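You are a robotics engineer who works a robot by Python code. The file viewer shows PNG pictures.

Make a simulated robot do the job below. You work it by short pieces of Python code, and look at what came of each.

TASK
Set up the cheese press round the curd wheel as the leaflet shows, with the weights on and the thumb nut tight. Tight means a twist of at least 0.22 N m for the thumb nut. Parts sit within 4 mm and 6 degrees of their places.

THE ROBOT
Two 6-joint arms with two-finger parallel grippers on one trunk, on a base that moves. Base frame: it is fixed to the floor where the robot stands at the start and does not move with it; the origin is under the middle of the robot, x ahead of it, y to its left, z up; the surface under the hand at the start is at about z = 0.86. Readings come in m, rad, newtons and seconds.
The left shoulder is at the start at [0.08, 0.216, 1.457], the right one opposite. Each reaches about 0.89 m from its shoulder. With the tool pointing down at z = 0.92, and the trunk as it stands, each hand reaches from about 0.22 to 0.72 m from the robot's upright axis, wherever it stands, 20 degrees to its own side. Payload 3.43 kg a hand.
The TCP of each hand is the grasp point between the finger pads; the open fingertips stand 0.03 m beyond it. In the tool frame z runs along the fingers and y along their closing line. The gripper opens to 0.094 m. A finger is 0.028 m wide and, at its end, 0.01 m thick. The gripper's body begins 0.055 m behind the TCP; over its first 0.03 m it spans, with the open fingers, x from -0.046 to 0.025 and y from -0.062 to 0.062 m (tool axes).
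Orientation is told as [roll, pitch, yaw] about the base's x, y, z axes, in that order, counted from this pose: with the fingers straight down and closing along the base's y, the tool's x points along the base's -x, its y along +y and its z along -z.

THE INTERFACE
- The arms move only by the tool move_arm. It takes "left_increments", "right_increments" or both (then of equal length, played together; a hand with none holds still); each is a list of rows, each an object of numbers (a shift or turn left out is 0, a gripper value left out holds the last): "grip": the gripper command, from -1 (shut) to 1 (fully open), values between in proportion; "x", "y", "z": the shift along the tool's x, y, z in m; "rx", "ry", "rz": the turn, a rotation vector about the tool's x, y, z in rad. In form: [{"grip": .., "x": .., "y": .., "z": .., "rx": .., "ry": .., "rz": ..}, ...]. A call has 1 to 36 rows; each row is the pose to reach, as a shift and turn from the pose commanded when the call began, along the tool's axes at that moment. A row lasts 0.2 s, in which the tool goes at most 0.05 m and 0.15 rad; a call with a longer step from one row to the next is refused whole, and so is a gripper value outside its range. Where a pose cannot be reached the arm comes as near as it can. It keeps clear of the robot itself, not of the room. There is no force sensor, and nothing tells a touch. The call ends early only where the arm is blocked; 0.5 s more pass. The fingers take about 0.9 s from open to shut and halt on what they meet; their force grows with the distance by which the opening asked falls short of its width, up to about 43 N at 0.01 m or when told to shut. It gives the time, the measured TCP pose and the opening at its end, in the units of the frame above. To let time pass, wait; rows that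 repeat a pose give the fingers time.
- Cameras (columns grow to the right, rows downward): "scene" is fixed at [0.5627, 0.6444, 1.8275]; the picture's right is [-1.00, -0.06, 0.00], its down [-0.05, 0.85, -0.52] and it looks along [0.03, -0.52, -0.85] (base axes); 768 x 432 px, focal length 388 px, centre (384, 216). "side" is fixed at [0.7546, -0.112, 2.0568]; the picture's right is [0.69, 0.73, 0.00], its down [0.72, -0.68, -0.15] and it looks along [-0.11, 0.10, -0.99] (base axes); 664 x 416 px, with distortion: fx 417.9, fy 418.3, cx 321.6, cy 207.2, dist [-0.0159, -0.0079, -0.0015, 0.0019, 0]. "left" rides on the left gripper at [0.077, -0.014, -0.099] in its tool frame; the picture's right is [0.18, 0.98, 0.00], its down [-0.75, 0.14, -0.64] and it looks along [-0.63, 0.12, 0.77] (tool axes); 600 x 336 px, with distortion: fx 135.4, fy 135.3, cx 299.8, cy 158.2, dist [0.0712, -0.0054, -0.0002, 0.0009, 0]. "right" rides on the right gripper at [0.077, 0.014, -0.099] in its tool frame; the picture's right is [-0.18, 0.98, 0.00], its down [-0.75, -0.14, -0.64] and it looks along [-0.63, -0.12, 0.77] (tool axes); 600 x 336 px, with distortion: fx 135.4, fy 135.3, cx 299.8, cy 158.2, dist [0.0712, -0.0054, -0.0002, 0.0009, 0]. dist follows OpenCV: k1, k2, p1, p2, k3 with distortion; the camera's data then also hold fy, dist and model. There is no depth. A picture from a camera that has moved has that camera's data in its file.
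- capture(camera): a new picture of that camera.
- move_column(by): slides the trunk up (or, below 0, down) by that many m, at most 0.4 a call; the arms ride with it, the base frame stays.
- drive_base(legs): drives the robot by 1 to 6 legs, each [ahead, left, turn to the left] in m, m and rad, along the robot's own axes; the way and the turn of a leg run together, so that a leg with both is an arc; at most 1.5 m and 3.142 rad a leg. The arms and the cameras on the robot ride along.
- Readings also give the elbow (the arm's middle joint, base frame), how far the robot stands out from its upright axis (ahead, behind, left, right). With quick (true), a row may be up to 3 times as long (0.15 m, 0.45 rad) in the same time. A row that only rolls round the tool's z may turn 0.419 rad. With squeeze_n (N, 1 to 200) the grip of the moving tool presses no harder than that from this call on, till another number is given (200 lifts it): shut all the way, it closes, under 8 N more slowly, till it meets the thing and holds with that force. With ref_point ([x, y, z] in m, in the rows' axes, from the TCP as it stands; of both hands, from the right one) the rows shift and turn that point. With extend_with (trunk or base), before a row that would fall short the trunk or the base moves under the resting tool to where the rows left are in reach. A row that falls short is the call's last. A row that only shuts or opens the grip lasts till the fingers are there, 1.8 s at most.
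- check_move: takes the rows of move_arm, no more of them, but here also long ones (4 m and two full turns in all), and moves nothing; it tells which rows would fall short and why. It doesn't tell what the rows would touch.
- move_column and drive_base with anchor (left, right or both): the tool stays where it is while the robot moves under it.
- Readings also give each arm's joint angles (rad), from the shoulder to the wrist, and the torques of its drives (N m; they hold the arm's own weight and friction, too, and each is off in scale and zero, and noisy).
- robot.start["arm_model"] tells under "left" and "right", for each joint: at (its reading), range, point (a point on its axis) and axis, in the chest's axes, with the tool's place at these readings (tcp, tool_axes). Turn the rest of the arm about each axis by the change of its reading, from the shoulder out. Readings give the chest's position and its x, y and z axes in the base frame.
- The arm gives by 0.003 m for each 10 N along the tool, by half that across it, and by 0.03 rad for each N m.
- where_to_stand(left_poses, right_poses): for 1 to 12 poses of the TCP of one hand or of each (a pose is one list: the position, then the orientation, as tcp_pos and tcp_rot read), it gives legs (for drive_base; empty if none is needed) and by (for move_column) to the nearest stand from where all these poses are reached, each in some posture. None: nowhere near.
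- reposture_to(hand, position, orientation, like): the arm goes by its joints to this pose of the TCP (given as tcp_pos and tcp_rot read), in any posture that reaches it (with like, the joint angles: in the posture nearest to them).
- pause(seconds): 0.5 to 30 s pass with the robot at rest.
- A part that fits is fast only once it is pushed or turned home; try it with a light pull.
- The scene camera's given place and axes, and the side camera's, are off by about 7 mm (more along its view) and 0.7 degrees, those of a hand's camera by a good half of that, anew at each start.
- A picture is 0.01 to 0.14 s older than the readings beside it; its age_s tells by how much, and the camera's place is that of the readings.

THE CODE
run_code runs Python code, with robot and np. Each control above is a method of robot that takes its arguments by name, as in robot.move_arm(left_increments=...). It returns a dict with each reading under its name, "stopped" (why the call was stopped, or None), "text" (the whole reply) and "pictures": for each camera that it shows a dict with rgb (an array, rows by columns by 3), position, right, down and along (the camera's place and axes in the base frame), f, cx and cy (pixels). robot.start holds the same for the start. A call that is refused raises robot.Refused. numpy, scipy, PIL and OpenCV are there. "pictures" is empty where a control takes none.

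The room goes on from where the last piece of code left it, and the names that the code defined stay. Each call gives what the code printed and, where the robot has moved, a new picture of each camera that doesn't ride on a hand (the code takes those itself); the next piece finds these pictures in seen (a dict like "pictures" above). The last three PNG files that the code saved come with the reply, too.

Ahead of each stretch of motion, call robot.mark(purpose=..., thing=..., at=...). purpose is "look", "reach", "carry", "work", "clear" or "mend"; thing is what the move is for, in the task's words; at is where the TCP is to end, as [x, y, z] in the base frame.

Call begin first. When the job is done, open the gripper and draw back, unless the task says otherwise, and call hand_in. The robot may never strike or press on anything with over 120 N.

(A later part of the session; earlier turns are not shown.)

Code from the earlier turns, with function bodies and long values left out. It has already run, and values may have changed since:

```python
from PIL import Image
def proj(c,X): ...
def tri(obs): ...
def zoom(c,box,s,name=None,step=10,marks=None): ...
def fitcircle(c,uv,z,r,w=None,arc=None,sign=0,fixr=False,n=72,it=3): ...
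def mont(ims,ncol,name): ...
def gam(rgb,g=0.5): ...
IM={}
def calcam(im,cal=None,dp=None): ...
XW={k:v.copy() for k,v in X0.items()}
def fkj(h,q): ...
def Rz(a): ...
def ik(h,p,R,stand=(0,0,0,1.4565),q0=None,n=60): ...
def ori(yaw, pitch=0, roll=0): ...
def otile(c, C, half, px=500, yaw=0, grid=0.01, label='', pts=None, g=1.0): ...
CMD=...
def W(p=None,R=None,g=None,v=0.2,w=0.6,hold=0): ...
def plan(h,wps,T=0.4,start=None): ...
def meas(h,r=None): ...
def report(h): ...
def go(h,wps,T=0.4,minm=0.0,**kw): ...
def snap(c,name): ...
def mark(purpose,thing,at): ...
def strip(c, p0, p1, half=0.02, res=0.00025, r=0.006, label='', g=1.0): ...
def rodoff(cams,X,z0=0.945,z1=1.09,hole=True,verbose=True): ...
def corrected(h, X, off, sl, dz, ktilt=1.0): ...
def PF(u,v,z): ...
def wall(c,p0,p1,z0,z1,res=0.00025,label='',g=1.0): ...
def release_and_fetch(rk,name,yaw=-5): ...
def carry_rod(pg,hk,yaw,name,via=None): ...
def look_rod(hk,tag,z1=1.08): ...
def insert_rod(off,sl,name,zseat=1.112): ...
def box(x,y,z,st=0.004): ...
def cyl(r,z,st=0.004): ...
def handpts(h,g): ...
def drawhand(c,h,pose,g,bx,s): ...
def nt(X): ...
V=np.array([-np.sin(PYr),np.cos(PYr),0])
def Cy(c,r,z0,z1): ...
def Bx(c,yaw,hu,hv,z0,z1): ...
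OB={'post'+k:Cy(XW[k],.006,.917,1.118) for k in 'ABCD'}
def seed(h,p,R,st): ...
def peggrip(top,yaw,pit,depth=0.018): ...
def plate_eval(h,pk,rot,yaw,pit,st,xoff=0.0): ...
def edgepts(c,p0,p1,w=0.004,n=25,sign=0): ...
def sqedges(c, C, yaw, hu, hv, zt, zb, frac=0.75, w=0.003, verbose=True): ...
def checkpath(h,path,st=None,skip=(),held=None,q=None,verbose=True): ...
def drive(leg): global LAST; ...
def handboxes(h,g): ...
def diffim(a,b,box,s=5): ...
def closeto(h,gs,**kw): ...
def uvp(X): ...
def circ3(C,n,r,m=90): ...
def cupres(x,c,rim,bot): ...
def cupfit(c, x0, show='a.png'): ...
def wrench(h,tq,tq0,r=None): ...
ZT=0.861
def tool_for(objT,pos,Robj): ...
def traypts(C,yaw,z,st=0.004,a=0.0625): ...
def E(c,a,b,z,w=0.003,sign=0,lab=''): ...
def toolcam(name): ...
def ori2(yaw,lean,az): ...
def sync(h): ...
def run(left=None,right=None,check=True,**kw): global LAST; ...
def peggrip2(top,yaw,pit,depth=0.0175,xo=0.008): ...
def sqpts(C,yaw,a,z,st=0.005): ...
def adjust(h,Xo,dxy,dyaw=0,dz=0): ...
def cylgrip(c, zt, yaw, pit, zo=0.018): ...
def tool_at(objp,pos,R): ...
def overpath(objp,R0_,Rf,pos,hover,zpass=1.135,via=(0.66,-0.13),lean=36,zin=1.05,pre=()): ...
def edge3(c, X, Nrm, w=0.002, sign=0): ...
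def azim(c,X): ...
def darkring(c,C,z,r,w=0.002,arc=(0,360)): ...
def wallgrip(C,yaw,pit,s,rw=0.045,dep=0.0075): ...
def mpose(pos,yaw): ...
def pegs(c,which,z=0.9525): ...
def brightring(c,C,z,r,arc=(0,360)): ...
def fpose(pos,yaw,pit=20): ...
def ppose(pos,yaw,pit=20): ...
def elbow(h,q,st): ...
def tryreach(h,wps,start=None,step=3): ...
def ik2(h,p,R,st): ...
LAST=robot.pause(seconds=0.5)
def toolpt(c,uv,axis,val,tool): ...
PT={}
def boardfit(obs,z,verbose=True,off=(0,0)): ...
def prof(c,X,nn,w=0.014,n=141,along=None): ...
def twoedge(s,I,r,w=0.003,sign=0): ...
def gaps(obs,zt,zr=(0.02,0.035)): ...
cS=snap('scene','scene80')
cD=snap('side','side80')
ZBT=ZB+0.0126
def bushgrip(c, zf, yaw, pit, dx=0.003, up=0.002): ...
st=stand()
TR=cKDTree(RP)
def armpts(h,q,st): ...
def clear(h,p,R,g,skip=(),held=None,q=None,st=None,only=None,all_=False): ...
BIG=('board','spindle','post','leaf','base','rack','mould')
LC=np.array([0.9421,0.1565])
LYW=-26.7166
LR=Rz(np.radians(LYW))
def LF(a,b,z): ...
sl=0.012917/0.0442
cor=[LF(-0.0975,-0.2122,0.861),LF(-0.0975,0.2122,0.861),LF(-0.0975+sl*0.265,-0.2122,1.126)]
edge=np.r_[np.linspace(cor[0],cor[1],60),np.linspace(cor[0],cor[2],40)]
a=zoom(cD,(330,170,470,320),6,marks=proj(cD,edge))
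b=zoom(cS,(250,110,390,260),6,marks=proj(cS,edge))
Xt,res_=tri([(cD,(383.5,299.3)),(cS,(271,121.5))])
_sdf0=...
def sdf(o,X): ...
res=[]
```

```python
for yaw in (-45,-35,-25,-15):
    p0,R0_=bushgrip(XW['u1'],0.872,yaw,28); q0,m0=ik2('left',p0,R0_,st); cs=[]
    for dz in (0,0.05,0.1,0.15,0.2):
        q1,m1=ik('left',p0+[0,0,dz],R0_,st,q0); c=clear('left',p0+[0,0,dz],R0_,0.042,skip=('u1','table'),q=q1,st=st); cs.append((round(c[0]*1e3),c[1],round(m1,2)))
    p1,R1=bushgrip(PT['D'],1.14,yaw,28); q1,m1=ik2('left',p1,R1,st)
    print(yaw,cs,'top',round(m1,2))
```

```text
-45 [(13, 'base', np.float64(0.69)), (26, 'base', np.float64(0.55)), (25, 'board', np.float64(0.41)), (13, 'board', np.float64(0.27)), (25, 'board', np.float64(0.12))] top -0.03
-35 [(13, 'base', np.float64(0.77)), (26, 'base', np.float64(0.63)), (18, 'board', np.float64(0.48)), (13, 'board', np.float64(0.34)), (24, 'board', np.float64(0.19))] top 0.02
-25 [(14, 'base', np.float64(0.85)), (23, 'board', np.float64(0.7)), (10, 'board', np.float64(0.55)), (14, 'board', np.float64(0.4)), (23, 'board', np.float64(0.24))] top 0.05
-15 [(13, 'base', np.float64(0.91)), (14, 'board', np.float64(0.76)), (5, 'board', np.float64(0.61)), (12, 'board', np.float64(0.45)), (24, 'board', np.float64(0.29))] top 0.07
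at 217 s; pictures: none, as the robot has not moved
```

```python
pk,Rk=bushgrip(XW['u1'],0.872,-28,30)
wps=[W(pk+0.04*V+[0,0,0.07],Rk,0.042,v=0.2,w=0.7),W(pk+0.003*V+[0,0,0.022],v=0.1)]
pathA=plan('left',wps); ms,qs,w=checkpath('left',pathA)
mark('reach','bush',pk)
run(left=pathA)
cL=snap('left','left81')
Image.fromarray(gam(cL['rgb'],0.8)).resize((1500,840),Image.BICUBIC).save('a.png')
X=XW['u1']
mont([strip(cL,np.r_[X[:2],0.90],np.r_[X[:2],0.85],0.025,0.0001,0.009,g=0.6),otile(cL,X,0.025,500,0,0.005,'top',pts=np.r_[circ3(X,[0,0,1],0.014,40),circ3(X,[0,0,1],0.0065,20)],g=0.6),otile(cL,np.r_[X[:2],ZT],0.025,500,0,0.005,'foot',pts=circ3(X,[0,0,1],0.009,30),g=0.6)],3,'b.png')
```

```text
left 10 rows; ik margin 0.22 at 0; u1 15@9 base 18@9 postD 33@9 table 37@9 board 39@6 tray 62@9 drain 70@9
left t=219.6 tcp [0.5776 0.2597 0.9314] err mm [ 1.1 -0.9  1.5] mrad [ 0.7 -4.3  3.1] w 0.0428 tq [-0.79, 8.93, 0.78, 9.93, 0.34, 0.52, 0.04] chest z 1.5044
at 220 s; pictures: scene, side, a.png, b.png
```

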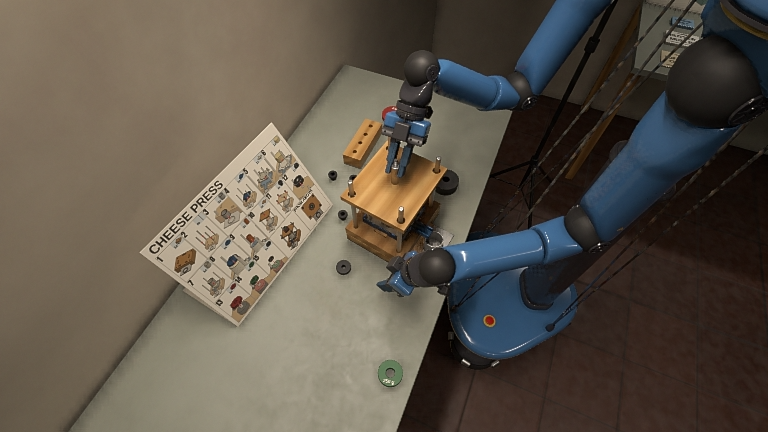

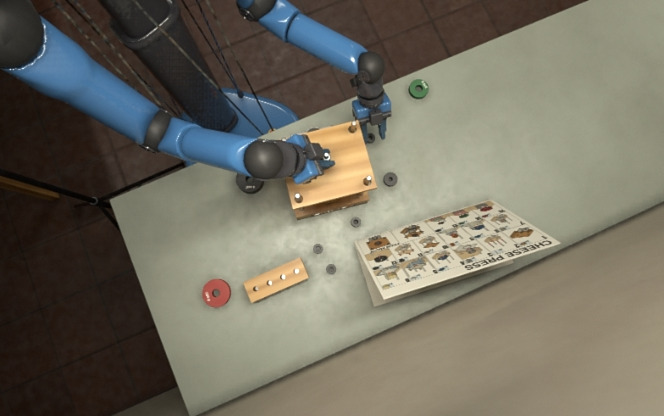

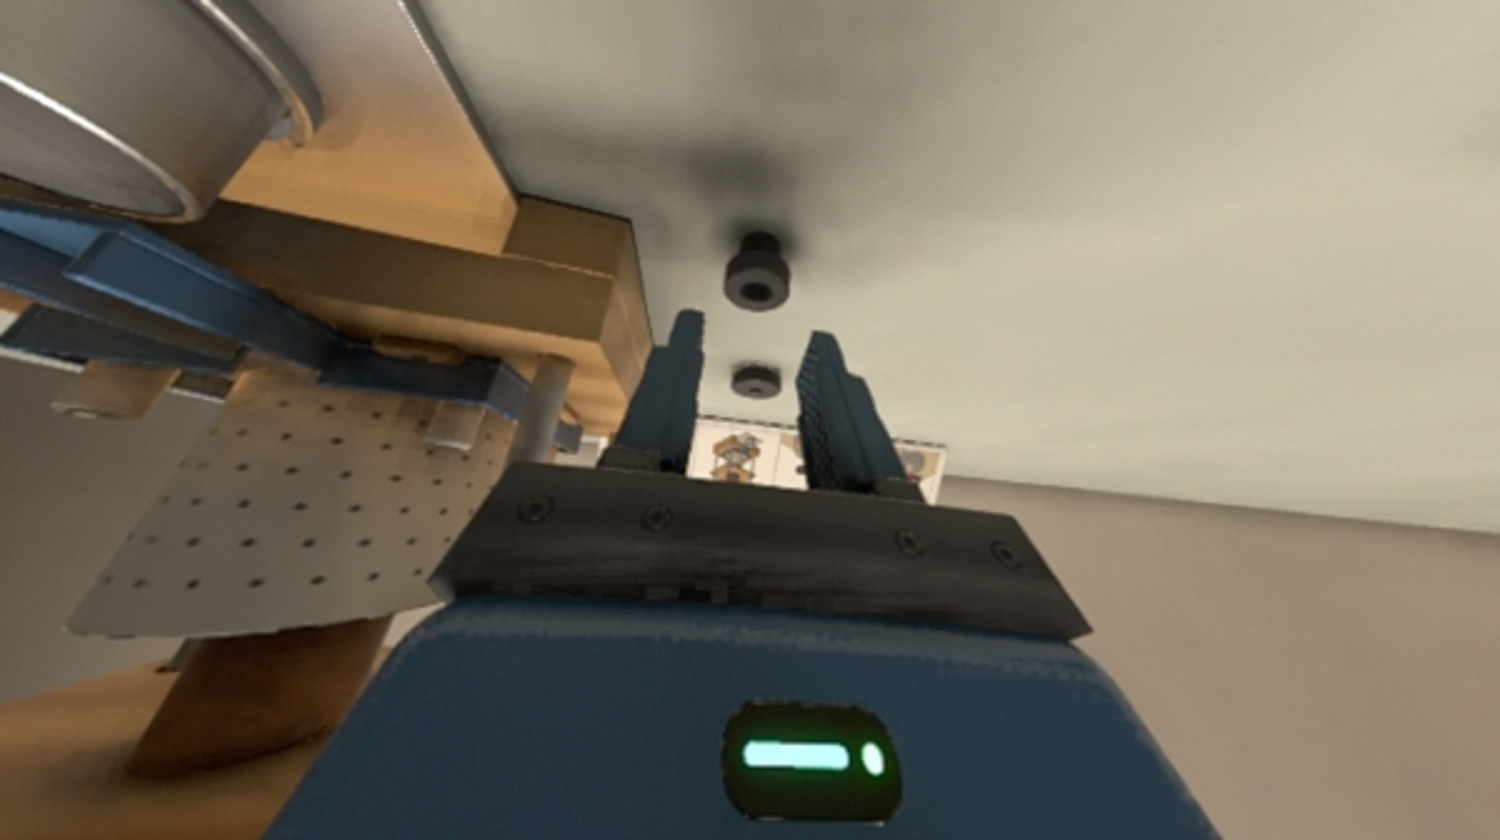

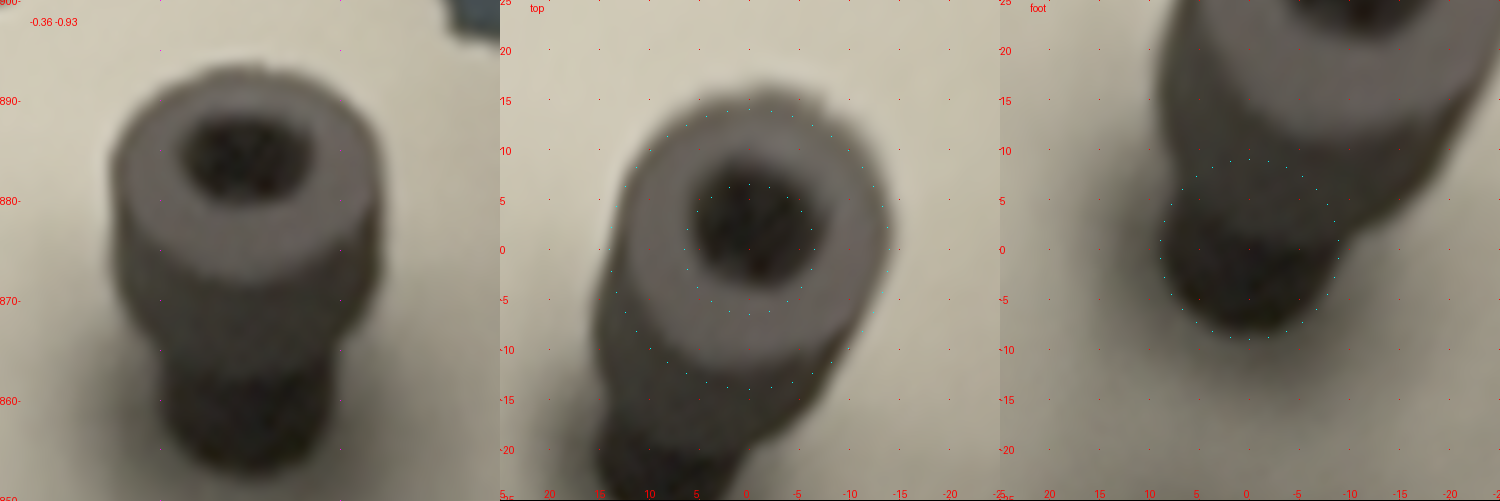

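```python
pk,Rk=bushgrip(XW['u1'],0.873,-28,30,dx=0.0035,up=0.0015)
go('left',[W(pk-np.array([0.001,-0.0008,0.0012]),g=0.038,v=0.05)],T=0.3)
cL=snap('left','left82')
closeto('left',[0.031,0.026,0.018],squeeze_n=25)
cL2=snap('left','left83')
mont([zoom(gam(c['rgb'],0.6),(265,90,345,165),9) for c in (cL,cL2)],2,'a.png')
def bushfit(c,X,ztop,tool=None):
    az=azim(c,X)
    Fh=fitcircle(c,X,ztop,0.0067,w=0.003,sign=1); Fo=fitcircle(c,Fh['C'],ztop,0.0133,w=0.002,arc=(az+140,az+220),sign=1,fixr=True)
    Fs=fitcircle(c,Fh['C'],ztop-0.023,0.0089,w=0.002,arc=(az-80,az+80),sign=1,fixr=True)
    print('hole',Fh['C'],round(Fh['r']*1e3,1),'far edge',Fo['C'][:2],'foot',Fs['C'][:2],round(Fs['rms']*1e3,2)); return Fh,Fo,Fs
for c in (calcam(IM['left81']),cL,cL2):
    for z in (0.883,0.884): bushfit(c,XW['u1'],z)
```

```text
left t=220.7 tcp [0.5743 0.2577 0.9086] err mm [ 0.7 -1.3  1.4] mrad [ 0.3 -4.8  3.7] w 0.0387 tq [-1.24, 8.2, 1.2, 9.32, 0.31, 0.8, -0.07] chest z 1.5044
left t=222.3 tcp [0.5746 0.2576 0.9084] err mm [ 1.  -1.4  1.3] mrad [0.4 1.9 4.2] w 0.027 tq [-1.04, 9.59, 0.56, 8.89, 0.41, 0.61, 0.05] chest z 1.5044
hole [0.5824 0.2547 0.883 ] 6.5 far edge [0.5828 0.2543] foot [0.5818 0.2548] 0.1
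hole [0.5812 0.2552 0.884 ] 6.4 far edge [0.5814 0.2549] foot [0.5809 0.2552] 0.11
hole [0.5827 0.2543 0.883 ] 6.3 far edge [0.5835 0.2542] foot [0.5821 0.2545] 0.13
hole [0.581  0.2549 0.884 ] 6.2 far edge [0.5816 0.2546] foot [0.581  0.2549] 0.1
hole [0.5832 0.2531 0.883 ] 6.3 far edge [0.5837 0.2528] foot [0.5825 0.2535] 0.17
hole [0.5815 0.2537 0.884 ] 6.3 far edge [0.5818 0.2535] foot [0.5813 0.2539] 0.15
at 222 s; pictures: scene, side, a.png
```

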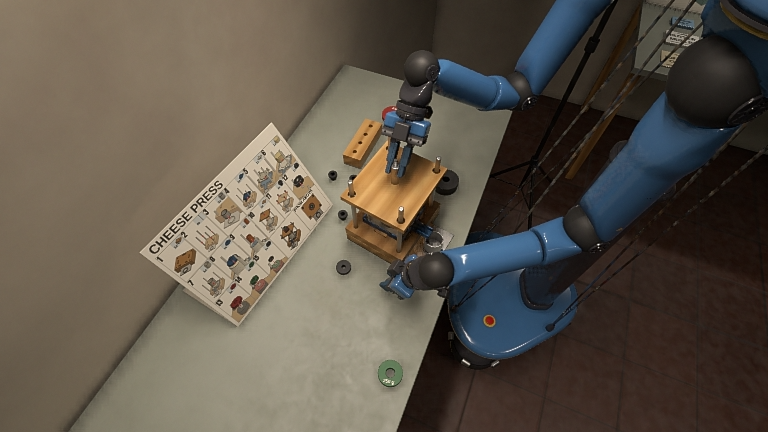

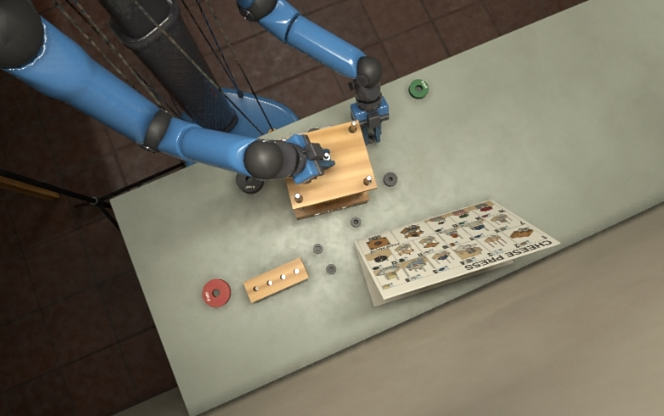

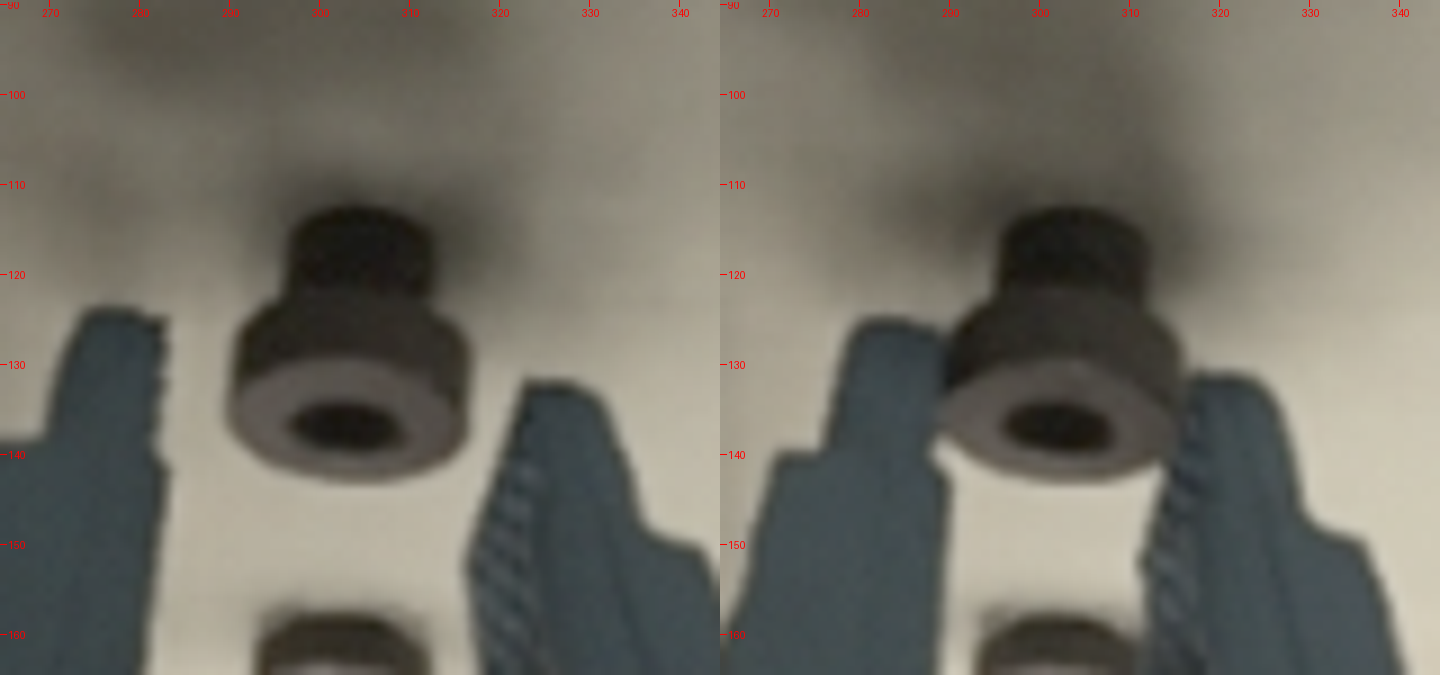

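```python
p83,R83=IM['left83']['tool']
buT=R83.T@(np.array([0.5814,0.2538,ZT])-p83); buA=R83[2].copy(); print(buT)
upts=(np.r_[cyl(0.009,(0,0.012),0.003),cyl(0.0135,(0.012,0.023),0.003)]+R83@buT)@R83
def upose(pos,yaw,pit=30):
    R=ori(yaw,pit); return tool_at(buT,pos,R),R
p,R,g=CMD['left']; D0=PT['D'][:2]
wps=[W(p+0.012*V+[0,0,0.03],v=0.1),W(*upose([0.605,0.285,1.0],-20),v=0.2),W(*upose([0.595,0.255,1.125],-10),v=0.2),W(*upose(np.r_[D0,1.138]+[0.003,0.01,0],-8),v=0.15),W(*upose(np.r_[D0,1.123],-8),v=0.05)]
pathB=plan('left',wps); ms,qs,w=checkpath('left',pathB,skip=('u1','table'),held=upts); print(np.round(ms,2))
print('to right hand',min(TR.query(p_+handpts('left',0.027)@R_.T)[0].min() for p_,R_,g_ in pathB))
assert ms.min()>0.03 and min(v[0] for v in w.values())>0.004
mark('carry','bush',upose(np.r_[D0,ZBT-0.012],-8)[0])
run(left=pathB)
cL=snap('left','left84'); cS=snap('scene','scene84'); cD=snap('side','side84'); cR=snap('right','right84')
p,R=IM['left84']['tool']; Xb=p+R@buT; print(Xb,uvp(Xb)-uvp(PT['D']),R@buA)
Image.fromarray(gam(cL['rgb'],0.8)).resize((1200,672),Image.BICUBIC).save('a.png')
mont([strip(c,np.r_[D0,1.16],np.r_[D0,1.06],0.025,0.00015,0.006,g=0.6) for c in (cL,cR,cS,cD)],4,'b.png')
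```

```text
[ 0.0173 -0.0001  0.0442]
left 15 rows; ik margin 0.10 at 11; held-postD 6@14 postD 19@14 board 27@3 base 28@0 held-base 43@0 held-board 53@14 spindle 71@14
[0.84 0.8  0.73 0.65 0.56 0.47 0.38 0.28 0.19 0.13 0.11 0.1  0.12 0.14 0.15]
to right hand 0.06609572440347729
left t=225.6 tcp [0.5574 0.1766 1.1703] err mm [ 0.4 -2.6  0.4] mrad [ 1.9 -0.6  0.2] w 0.027 tq [-1.09, 8.89, 0.63, 7.78, 0.05, 1.0, 0.05] chest z 1.5044
[0.5649 0.1757 1.1231] [ 2.  -1.6] [-0.0016 -0.0014  1.    ]
at 226 s; pictures: scene, side, a.png, b.png
```

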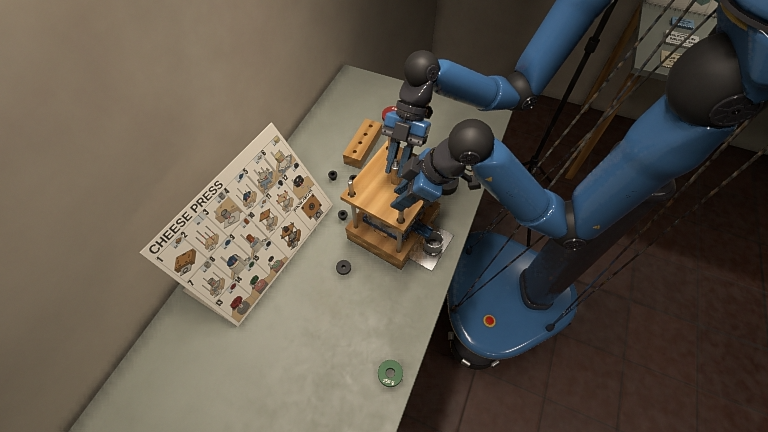

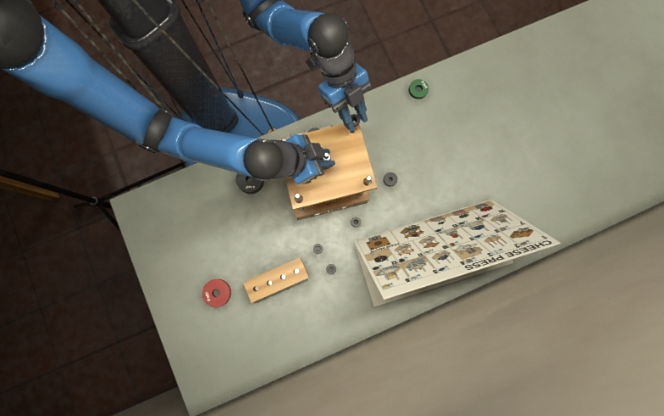

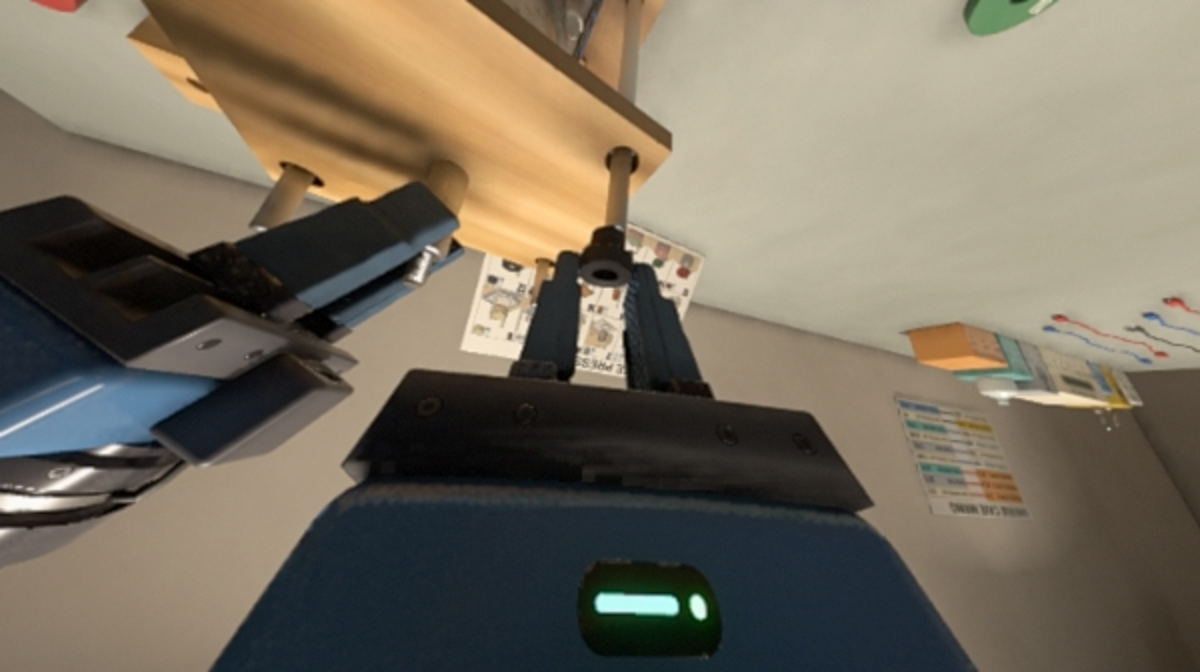

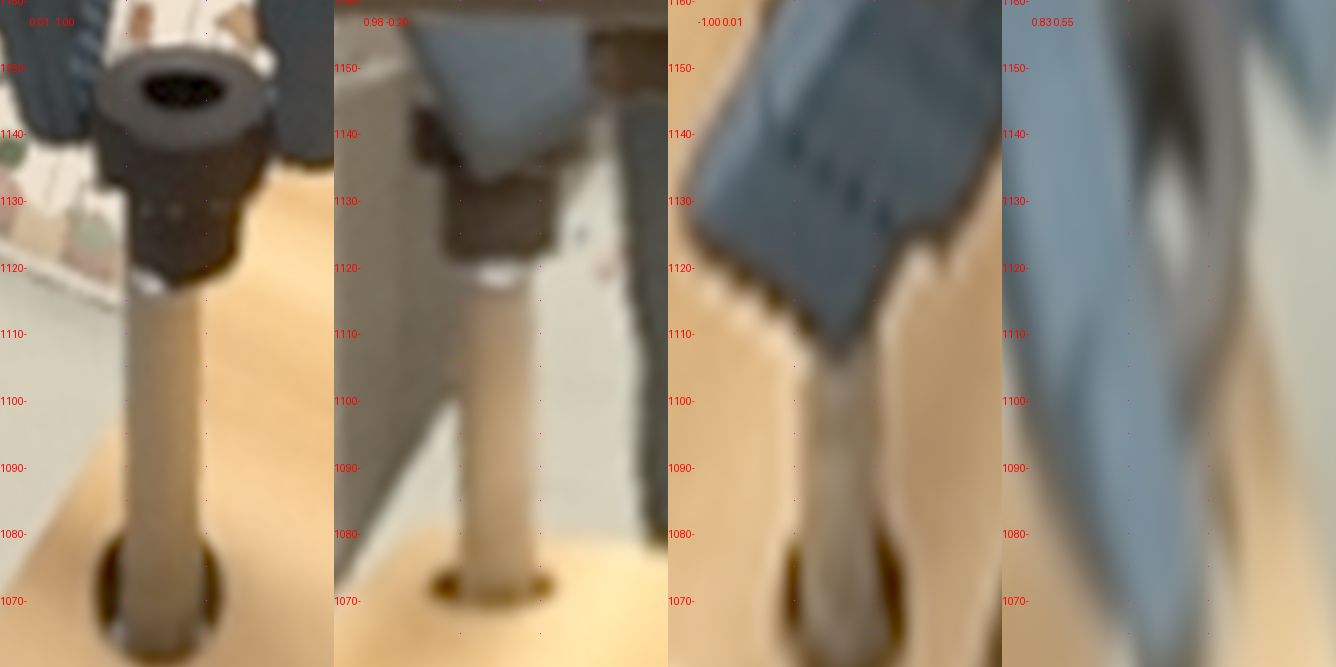

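```python
def lat(c,X,zs,r,w=0.003,off=0,sign=0):
    X=np.r_[X[:2],0]; d=np.r_[X[:2]-c['position'][:2],0]; nn=np.cross([0,0,1.],d); nn/=np.linalg.norm(nn)
    s,I=prof(c,X+off*nn,nn,w=r+0.006,n=161,along=[np.array([0,0,t]) for t in np.linspace(*zs,10)]); o,rr=twoedge(s,I,r,w,sign); return o+off,rr,nn
def bushoff(cams,X,Xb,zp=(1.095,1.11)):
    N=[];b=[]
    for c in cams:
        po,pr,nn=lat(c,X,zp,0.006,0.003)
        bo,br,_=lat(c,X,(Xb[2]+0.0005,Xb[2]+0.005),0.0088,0.003,off=(Xb-np.r_[X[:2],Xb[2]])@nn,sign=1)
        print('n',np.round(nn[:2],2),'post %.2f r %.1f stem %.2f r %.1f diff %.2f'%(po*1e3,pr*1e3,bo*1e3,br*1e3,(bo-po)*1e3)); N.append(nn[:2]); b.append(bo-po)
    if len(N)>1:
        x=np.linalg.lstsq(np.array(N),b,rcond=None)[0]; print('bush - post (x,y) mm',np.round(x*1e3,2)); return x
x=bushoff([cL,cR],D0,Xb)
```

```text
n [-0.01  1.  ] post 0.74 r 5.7 stem -2.51 r 9.0 diff -3.25
n [-0.98  0.2 ] post 0.82 r 5.7 stem 0.04 r 9.1 diff -0.78
bush - post (x,y) mm [ 0.13 -3.25]
at 226 s; pictures: none, as the robot has not moved
```

```python
p,R,g=CMD['left']
go('left',[W(p+[-0.0001,0.003,-0.0015],v=0.02)],T=0.2)
cL=snap('left','left85'); cR=snap('right','right85')
p,R=IM['left85']['tool']; Xb=p+R@buT; print(Xb,Xb[:2]-D0)
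x=bushoff([cL,cR],D0,Xb)
mont([strip(c,np.r_[D0,1.16],np.r_[D0,1.06],0.025,0.00015,0.006,g=0.6) for c in (cL,cR)],2,'b.png')
```

```text
left t=226.3 tcp [0.5564 0.1812 1.169 ] err mm [-0.5 -1.   0.6] mrad [ 0.6  0.5 -1.5] w 0.027 tq [-1.15, 9.48, 0.96, 8.09, -0.01, 1.03, 0.02] chest z 1.5044
[0.5634 0.1801 1.1213] [-0.0006  0.002 ]
n [0.03 1.  ] post 1.47 r 5.7 stem 1.78 r 9.3 diff 0.31
n [-0.98  0.2 ] post 0.77 r 5.8 stem 1.05 r 8.8 diff 0.28
bush - post (x,y) mm [-0.22  0.32]
at 226 s; pictures: scene, side, b.png
```

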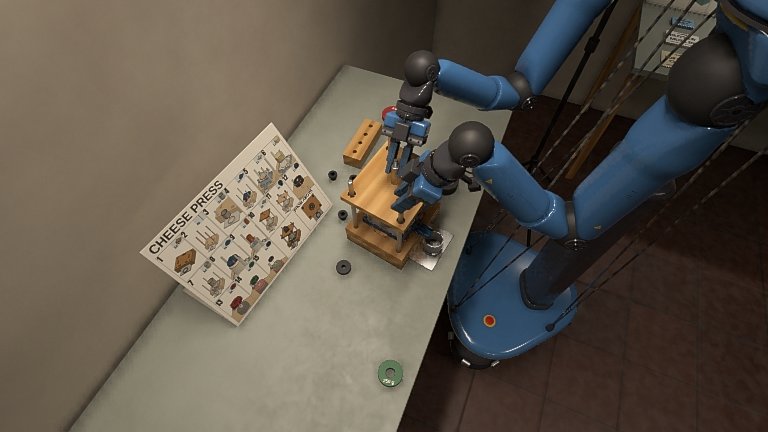

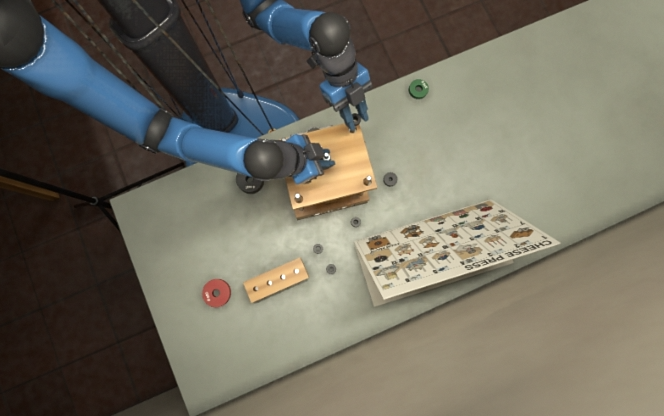

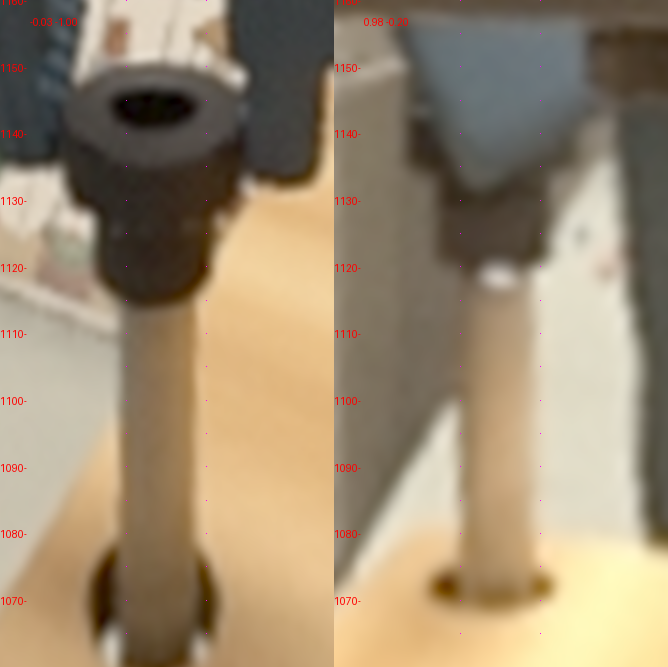

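```python
def lag(h): return (meas(h)[0]-CMD[h][0])[2]
p,R,g=CMD['left']; tq0=LAST['left_joint torques']; l0=lag('left')
go('left',[W(p+[0.0002,-0.0002,-0.009],v=0.02)],T=0.2)
print(wrench('left',LAST['left_joint torques'],tq0))
if lag('left')-l0<0.002:
    p,R,g=CMD['left']
    go('left',[W(p+[0,0,-0.0385],v=0.05)],T=0.3)
    print(wrench('left',LAST['left_joint torques'],tq0))
cL=snap('left','left86'); cR=snap('right','right86')
p,R=IM['left86']['tool']; Xb=p+R@buT; print(Xb,Xb[:2]-D0)
mont([strip(c,np.r_[D0,1.13],np.r_[D0,1.04],0.025,0.00013,0.006,g=0.6) for c in (cL,cR)],2,'b.png')
```

```text
left t=227.3 tcp [0.5575 0.181  1.1598] err mm [ 0.4 -1.   0.4] mrad [ 0.7  1.9 -0.9] w 0.027 tq [-0.99, 8.86, 0.96, 8.47, 0.0, 1.15, 0.0] chest z 1.5044
(array([ 2.6157, -0.8232,  1.0525]), array([0.1672, 0.6918, 0.0637]))
left t=228.9 tcp [0.5577 0.1805 1.1204] err mm [ 0.6 -1.5 -0.5] mrad [ 0.1  1.7 -1.5] w 0.027 tq [-1.25, 8.52, 0.66, 8.3, -0.21, 1.58, 0.07] chest z 1.5044
(array([3.2307, 0.6681, 3.035 ]), array([-0.1693,  1.4383, -0.2684]))
[0.5649 0.1795 1.0729] [0.0009 0.0014]
at 229 s; pictures: scene, side, b.png
```

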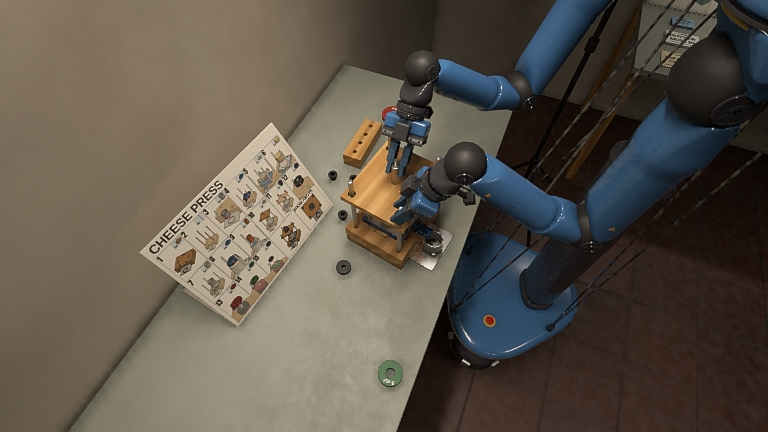

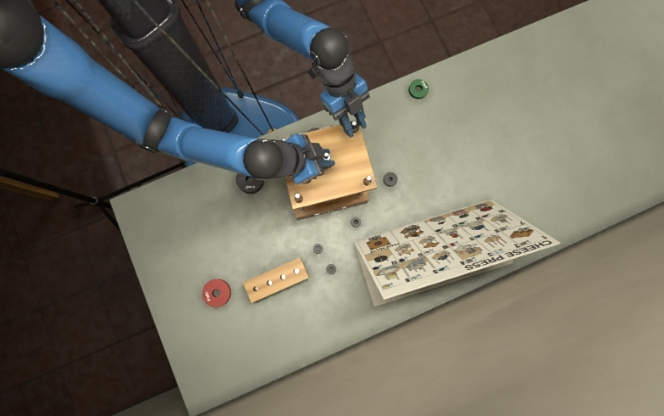

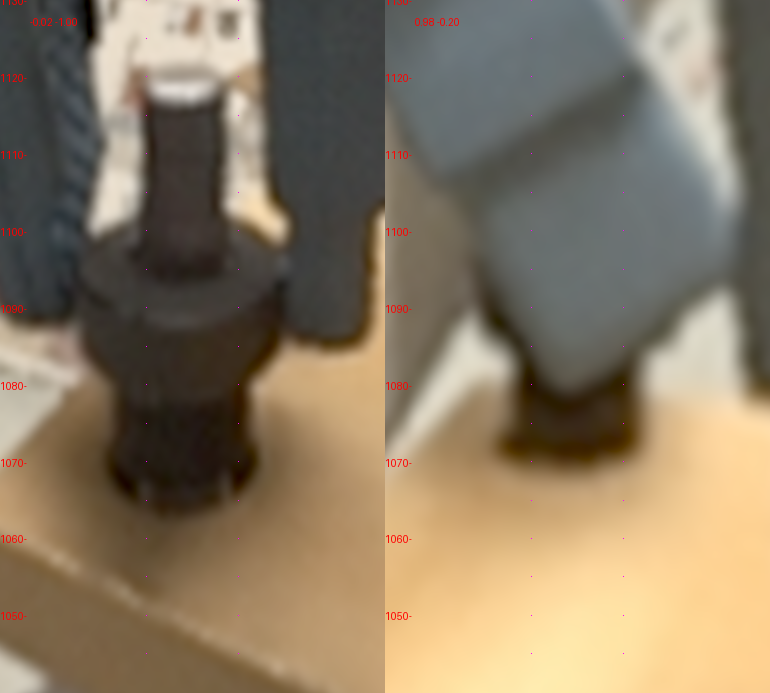

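```python
p,R,g=CMD['left']; tq0=LAST['left_joint torques']; l0=lag('left'); tqR=LAST['right_joint torques']
go('left',[W(p+[-0.0003,0.0,-0.007],v=0.02)],T=0.2)
print(wrench('left',LAST['left_joint torques'],tq0))
if lag('left')-l0<0.0015:
    p,R,g=CMD['left']
    go('left',[W(p+[0,0,-0.0075],v=0.015)],T=0.2)
    print(wrench('left',LAST['left_joint torques'],tq0))
report('right')
cL=snap('left','left87'); cR=snap('right','right87')
p,R=IM['left87']['tool']; Xb=p+R@buT; print(Xb,Xb[:2]-D0)
mont([strip(c,np.r_[D0,1.13],np.r_[D0,1.04],0.025,0.00013,0.006,g=0.6) for c in (cL,cR)],2,'b.png')
```

```text
left t=229.6 tcp [0.5566 0.1804 1.1178] err mm [-0.2 -1.6  3.9] mrad [-2.9 -7.4 -2.9] w 0.027 tq [-0.63, 5.73, 0.79, 4.37, -0.26, -0.4, -0.04] chest z 1.5034
(array([-3.3305, -2.4119,  5.2503]), array([ 0.2114, -2.0069,  0.4219]))
right t=229.6 tcp [0.5755 0.0612 1.1332] err mm [-1.8  0.9  4.8] mrad [-9.3 -9.7  4.9] w 0.019 tq [1.16, 10.0, -1.78, 5.48, 0.01, 0.03, -0.01] chest z 1.5034
[0.5646 0.1791 1.0707] [0.0006 0.001 ]
at 230 s; pictures: scene, side, b.png
```

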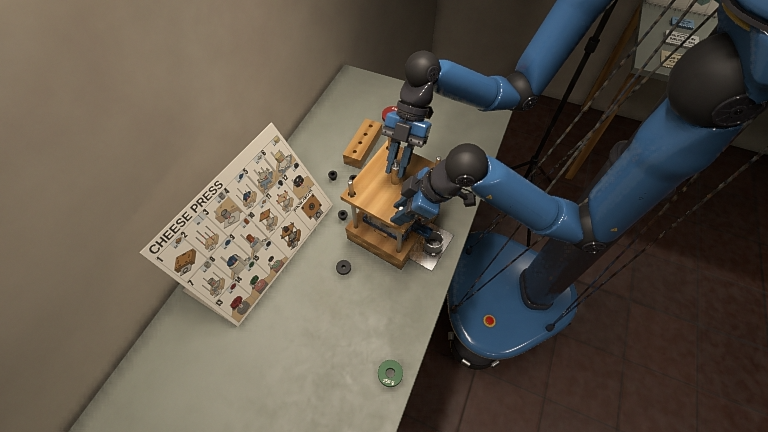

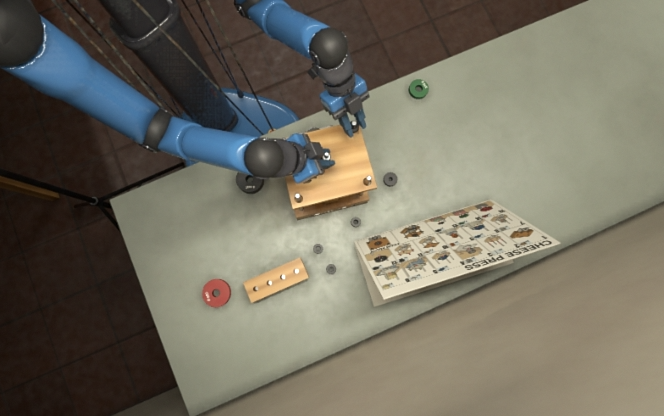

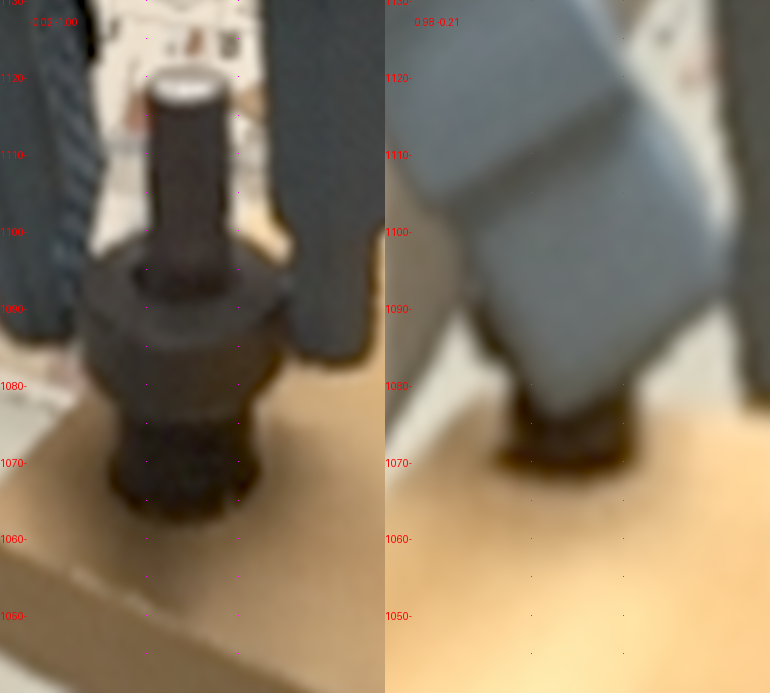

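```python
p,R,g=CMD['left']
go('left',[W(p+[-0.0012,0.0003,0.0058],v=0.02)],T=0.2)
report('right')
cL=snap('left','left88'); cR=snap('right','right88')
p,R=IM['left88']['tool']; Xb=p+R@buT; print(Xb,Xb[:2]-D0)
mont([strip(c,np.r_[D0,1.125],np.r_[D0,1.055],0.02,0.0001,0.006,g=0.6) for c in (calcam(IM['left86']),cL,calcam(IM['right86']),cR)],4,'b.png')
```

```text
left t=230.5 tcp [0.5572 0.1805 1.1178] err mm [ 1.7 -1.8 -1.9] mrad [1.6 0.8 0. ] w 0.0266 tq [-1.18, 8.88, 0.58, 8.84, -0.11, 1.08, -0.03] chest z 1.5022
right t=230.5 tcp [0.5762 0.06   1.133 ] err mm [-1.1 -0.3  4.6] mrad [ 4.1 -3.   6.3] w 0.019 tq [0.5, 10.74, -1.6, 5.34, 0.04, 0.19, -0.15] chest z 1.5022
[0.5645 0.179  1.0708] [0.0005 0.0009]
at 230 s; pictures: scene, side, b.png
```

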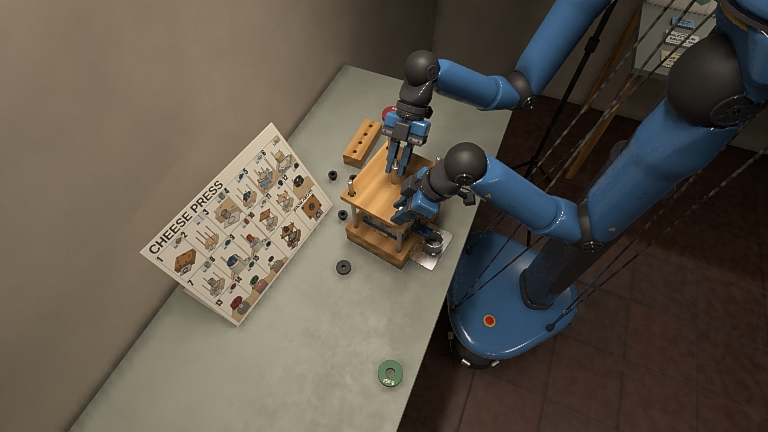

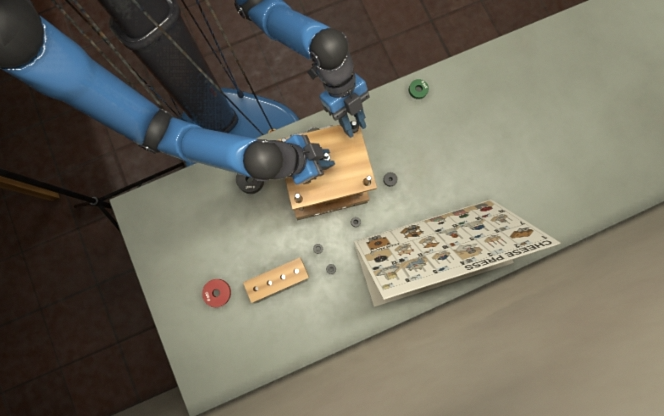

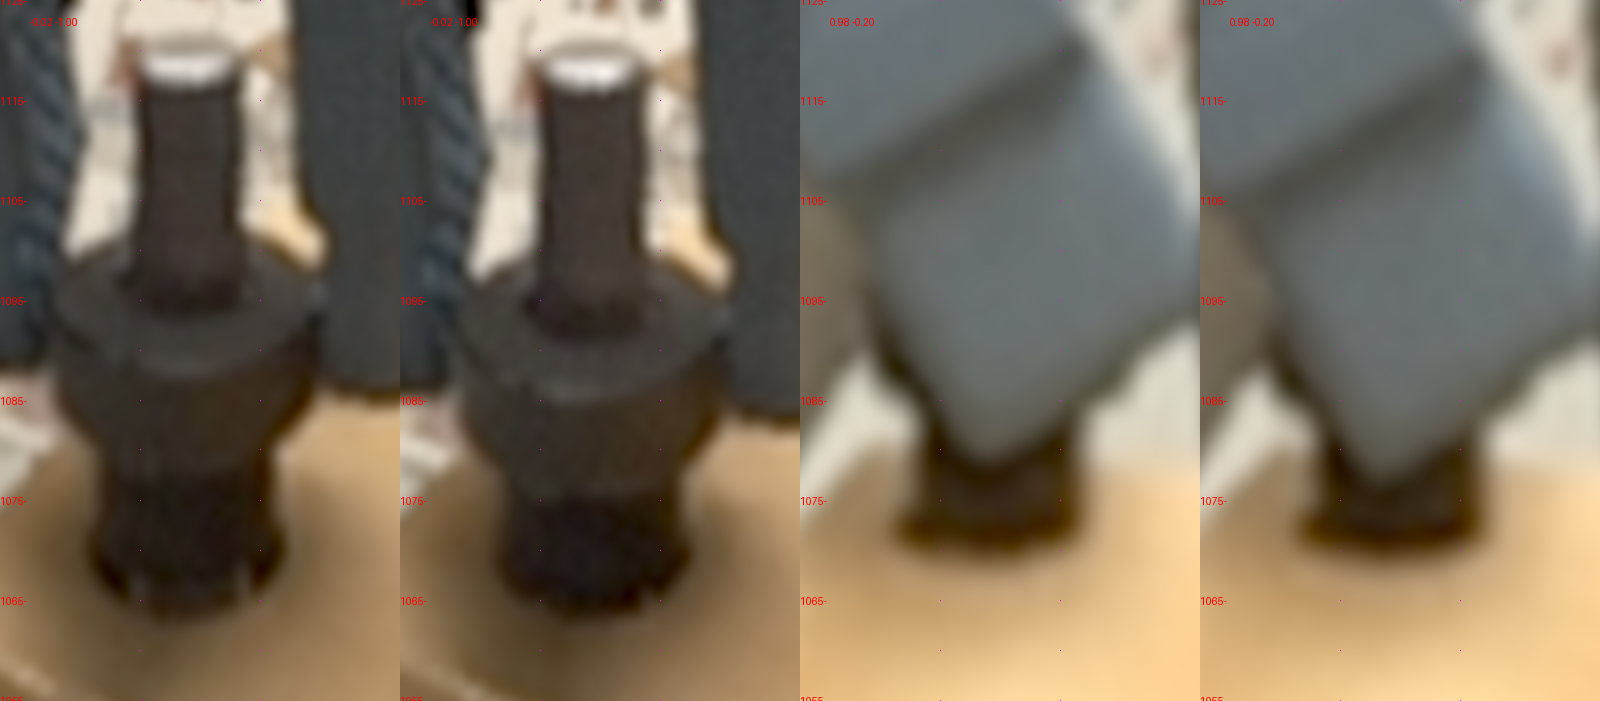

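```python
p,R,g=CMD['left']
mark('mend','bush',p+[0,0,-0.015])
go('left',[W(p+[-0.0006,0.0,0.007],v=0.03),W(p+[-0.0003,0.0,-0.0005],v=0.02)],T=0.2)
cL=snap('left','left89'); cR=snap('right','right89')
p,R=IM['left89']['tool']; Xb=p+R@buT; print(Xb,Xb[:2]-D0)
mont([strip(c,np.r_[D0,1.125],np.r_[D0,1.055],0.02,0.0001,0.006,g=0.6) for c in (cL,cR)],4,'b.png')
for c in (cL,cR):
    print(lat(c,D0,(1.0755,1.078),0.0086,0.003,sign=1)[:2],lat(c,D0,(1.0705,1.072),0.0096,0.003,sign=1)[:2])
```

```text
left t=231.5 tcp [0.5566 0.1804 1.1192] err mm [ 1.3 -1.9  0. ] mrad [ 0.4 -1.6 -1.6] w 0.0266 tq [-0.36, 7.08, 0.92, 8.22, -0.38, 0.62, 0.03] chest z 1.5024
[0.5641 0.1793 1.0719] [0.0001 0.0012]
(np.float64(0.0011169264630292459), np.float64(0.009272461197802185)) (np.float64(0.00028892845467167697), np.float64(0.01001047595325966))
(np.float64(0.000780041259421954), np.float64(0.009092293242483975)) (np.float64(0.001182406347369284), np.float64(0.009567762766605186))
at 232 s; pictures: scene, side, b.png
```

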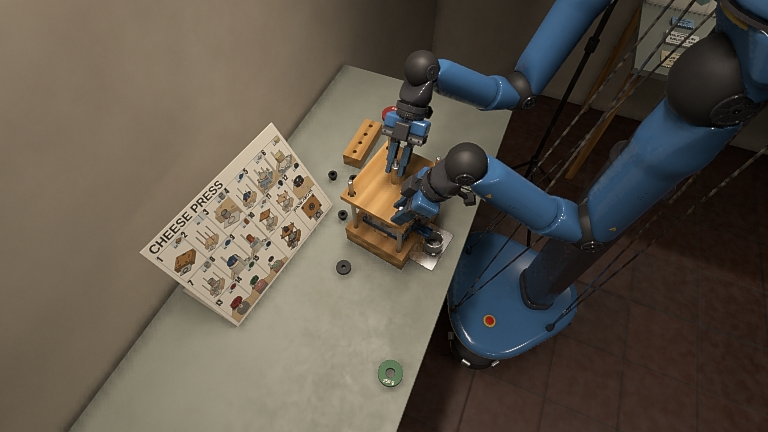

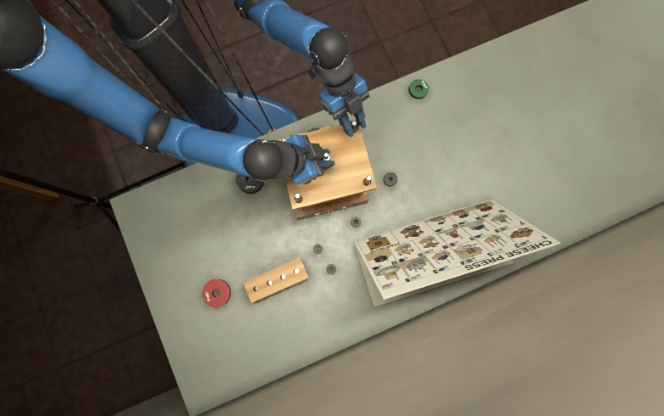

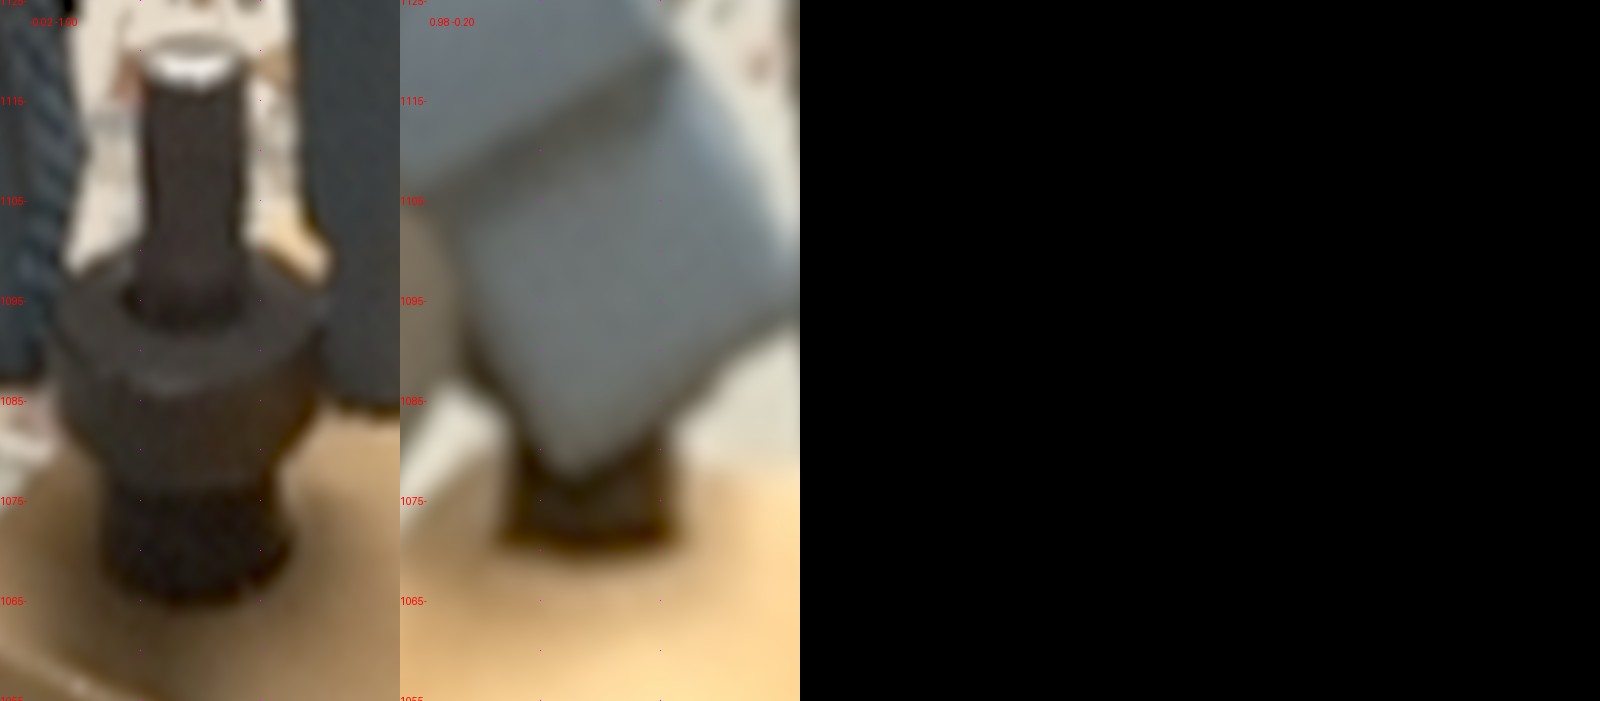

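```python
p,R,g=CMD['left']; tq0=LAST['left_joint torques']; l0=lag('left')
go('left',[W(p+[0,-0.0015,0.0],v=0.005),W(p+[0,-0.0015,-0.006],v=0.015)],T=0.2)
print(wrench('left',LAST['left_joint torques'],tq0))
if lag('left')-l0<0.0015:
    p,R,g=CMD['left']
    go('left',[W(p+[0,0,-0.0075],v=0.015)],T=0.2)
    print(wrench('left',LAST['left_joint torques'],tq0))
report('right')
cL=snap('left','left90'); cR=snap('right','right90')
p,R=IM['left90']['tool']; Xb=p+R@buT; print(Xb,Xb[:2]-D0)
mont([strip(c,np.r_[D0,1.125],np.r_[D0,1.055],0.02,0.0001,0.006,g=0.6) for c in (cL,cR)],2,'b.png')
```

```text
left t=232.8 tcp [0.557  0.1794 1.1125] err mm [ 1.7 -1.4 -0.7] mrad [ 2.5 -0.8 -0.4] w 0.0266 tq [-1.67, 7.18, 0.97, 8.5, 0.31, 0.82, 0.09] chest z 1.5024
(array([ 0.7834,  3.5748, -0.0305]), array([ 0.0161,  0.2807, -0.0819]))
left t=233.8 tcp [0.5561 0.1797 1.1052] err mm [ 0.8 -1.2 -0.5] mrad [3.1 0.2 0.5] w 0.0266 tq [-1.71, 6.69, 0.69, 8.42, 0.49, 0.8, -0.02] chest z 1.5028
(array([1.8752, 2.9839, 0.752 ]), array([0.2226, 0.53  , 0.1447]))
right t=233.8 tcp [0.5756 0.0605 1.1331] err mm [-1.7  0.2  4.7] mrad [ 1.3 -3.   6.7] w 0.019 tq [-0.33, 11.37, -1.83, 5.36, 0.09, 0.21, -0.09] chest z 1.5028
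[0.5634 0.1782 1.0579] [-0.0006  0.0001]
at 234 s; pictures: scene, side, b.png
```

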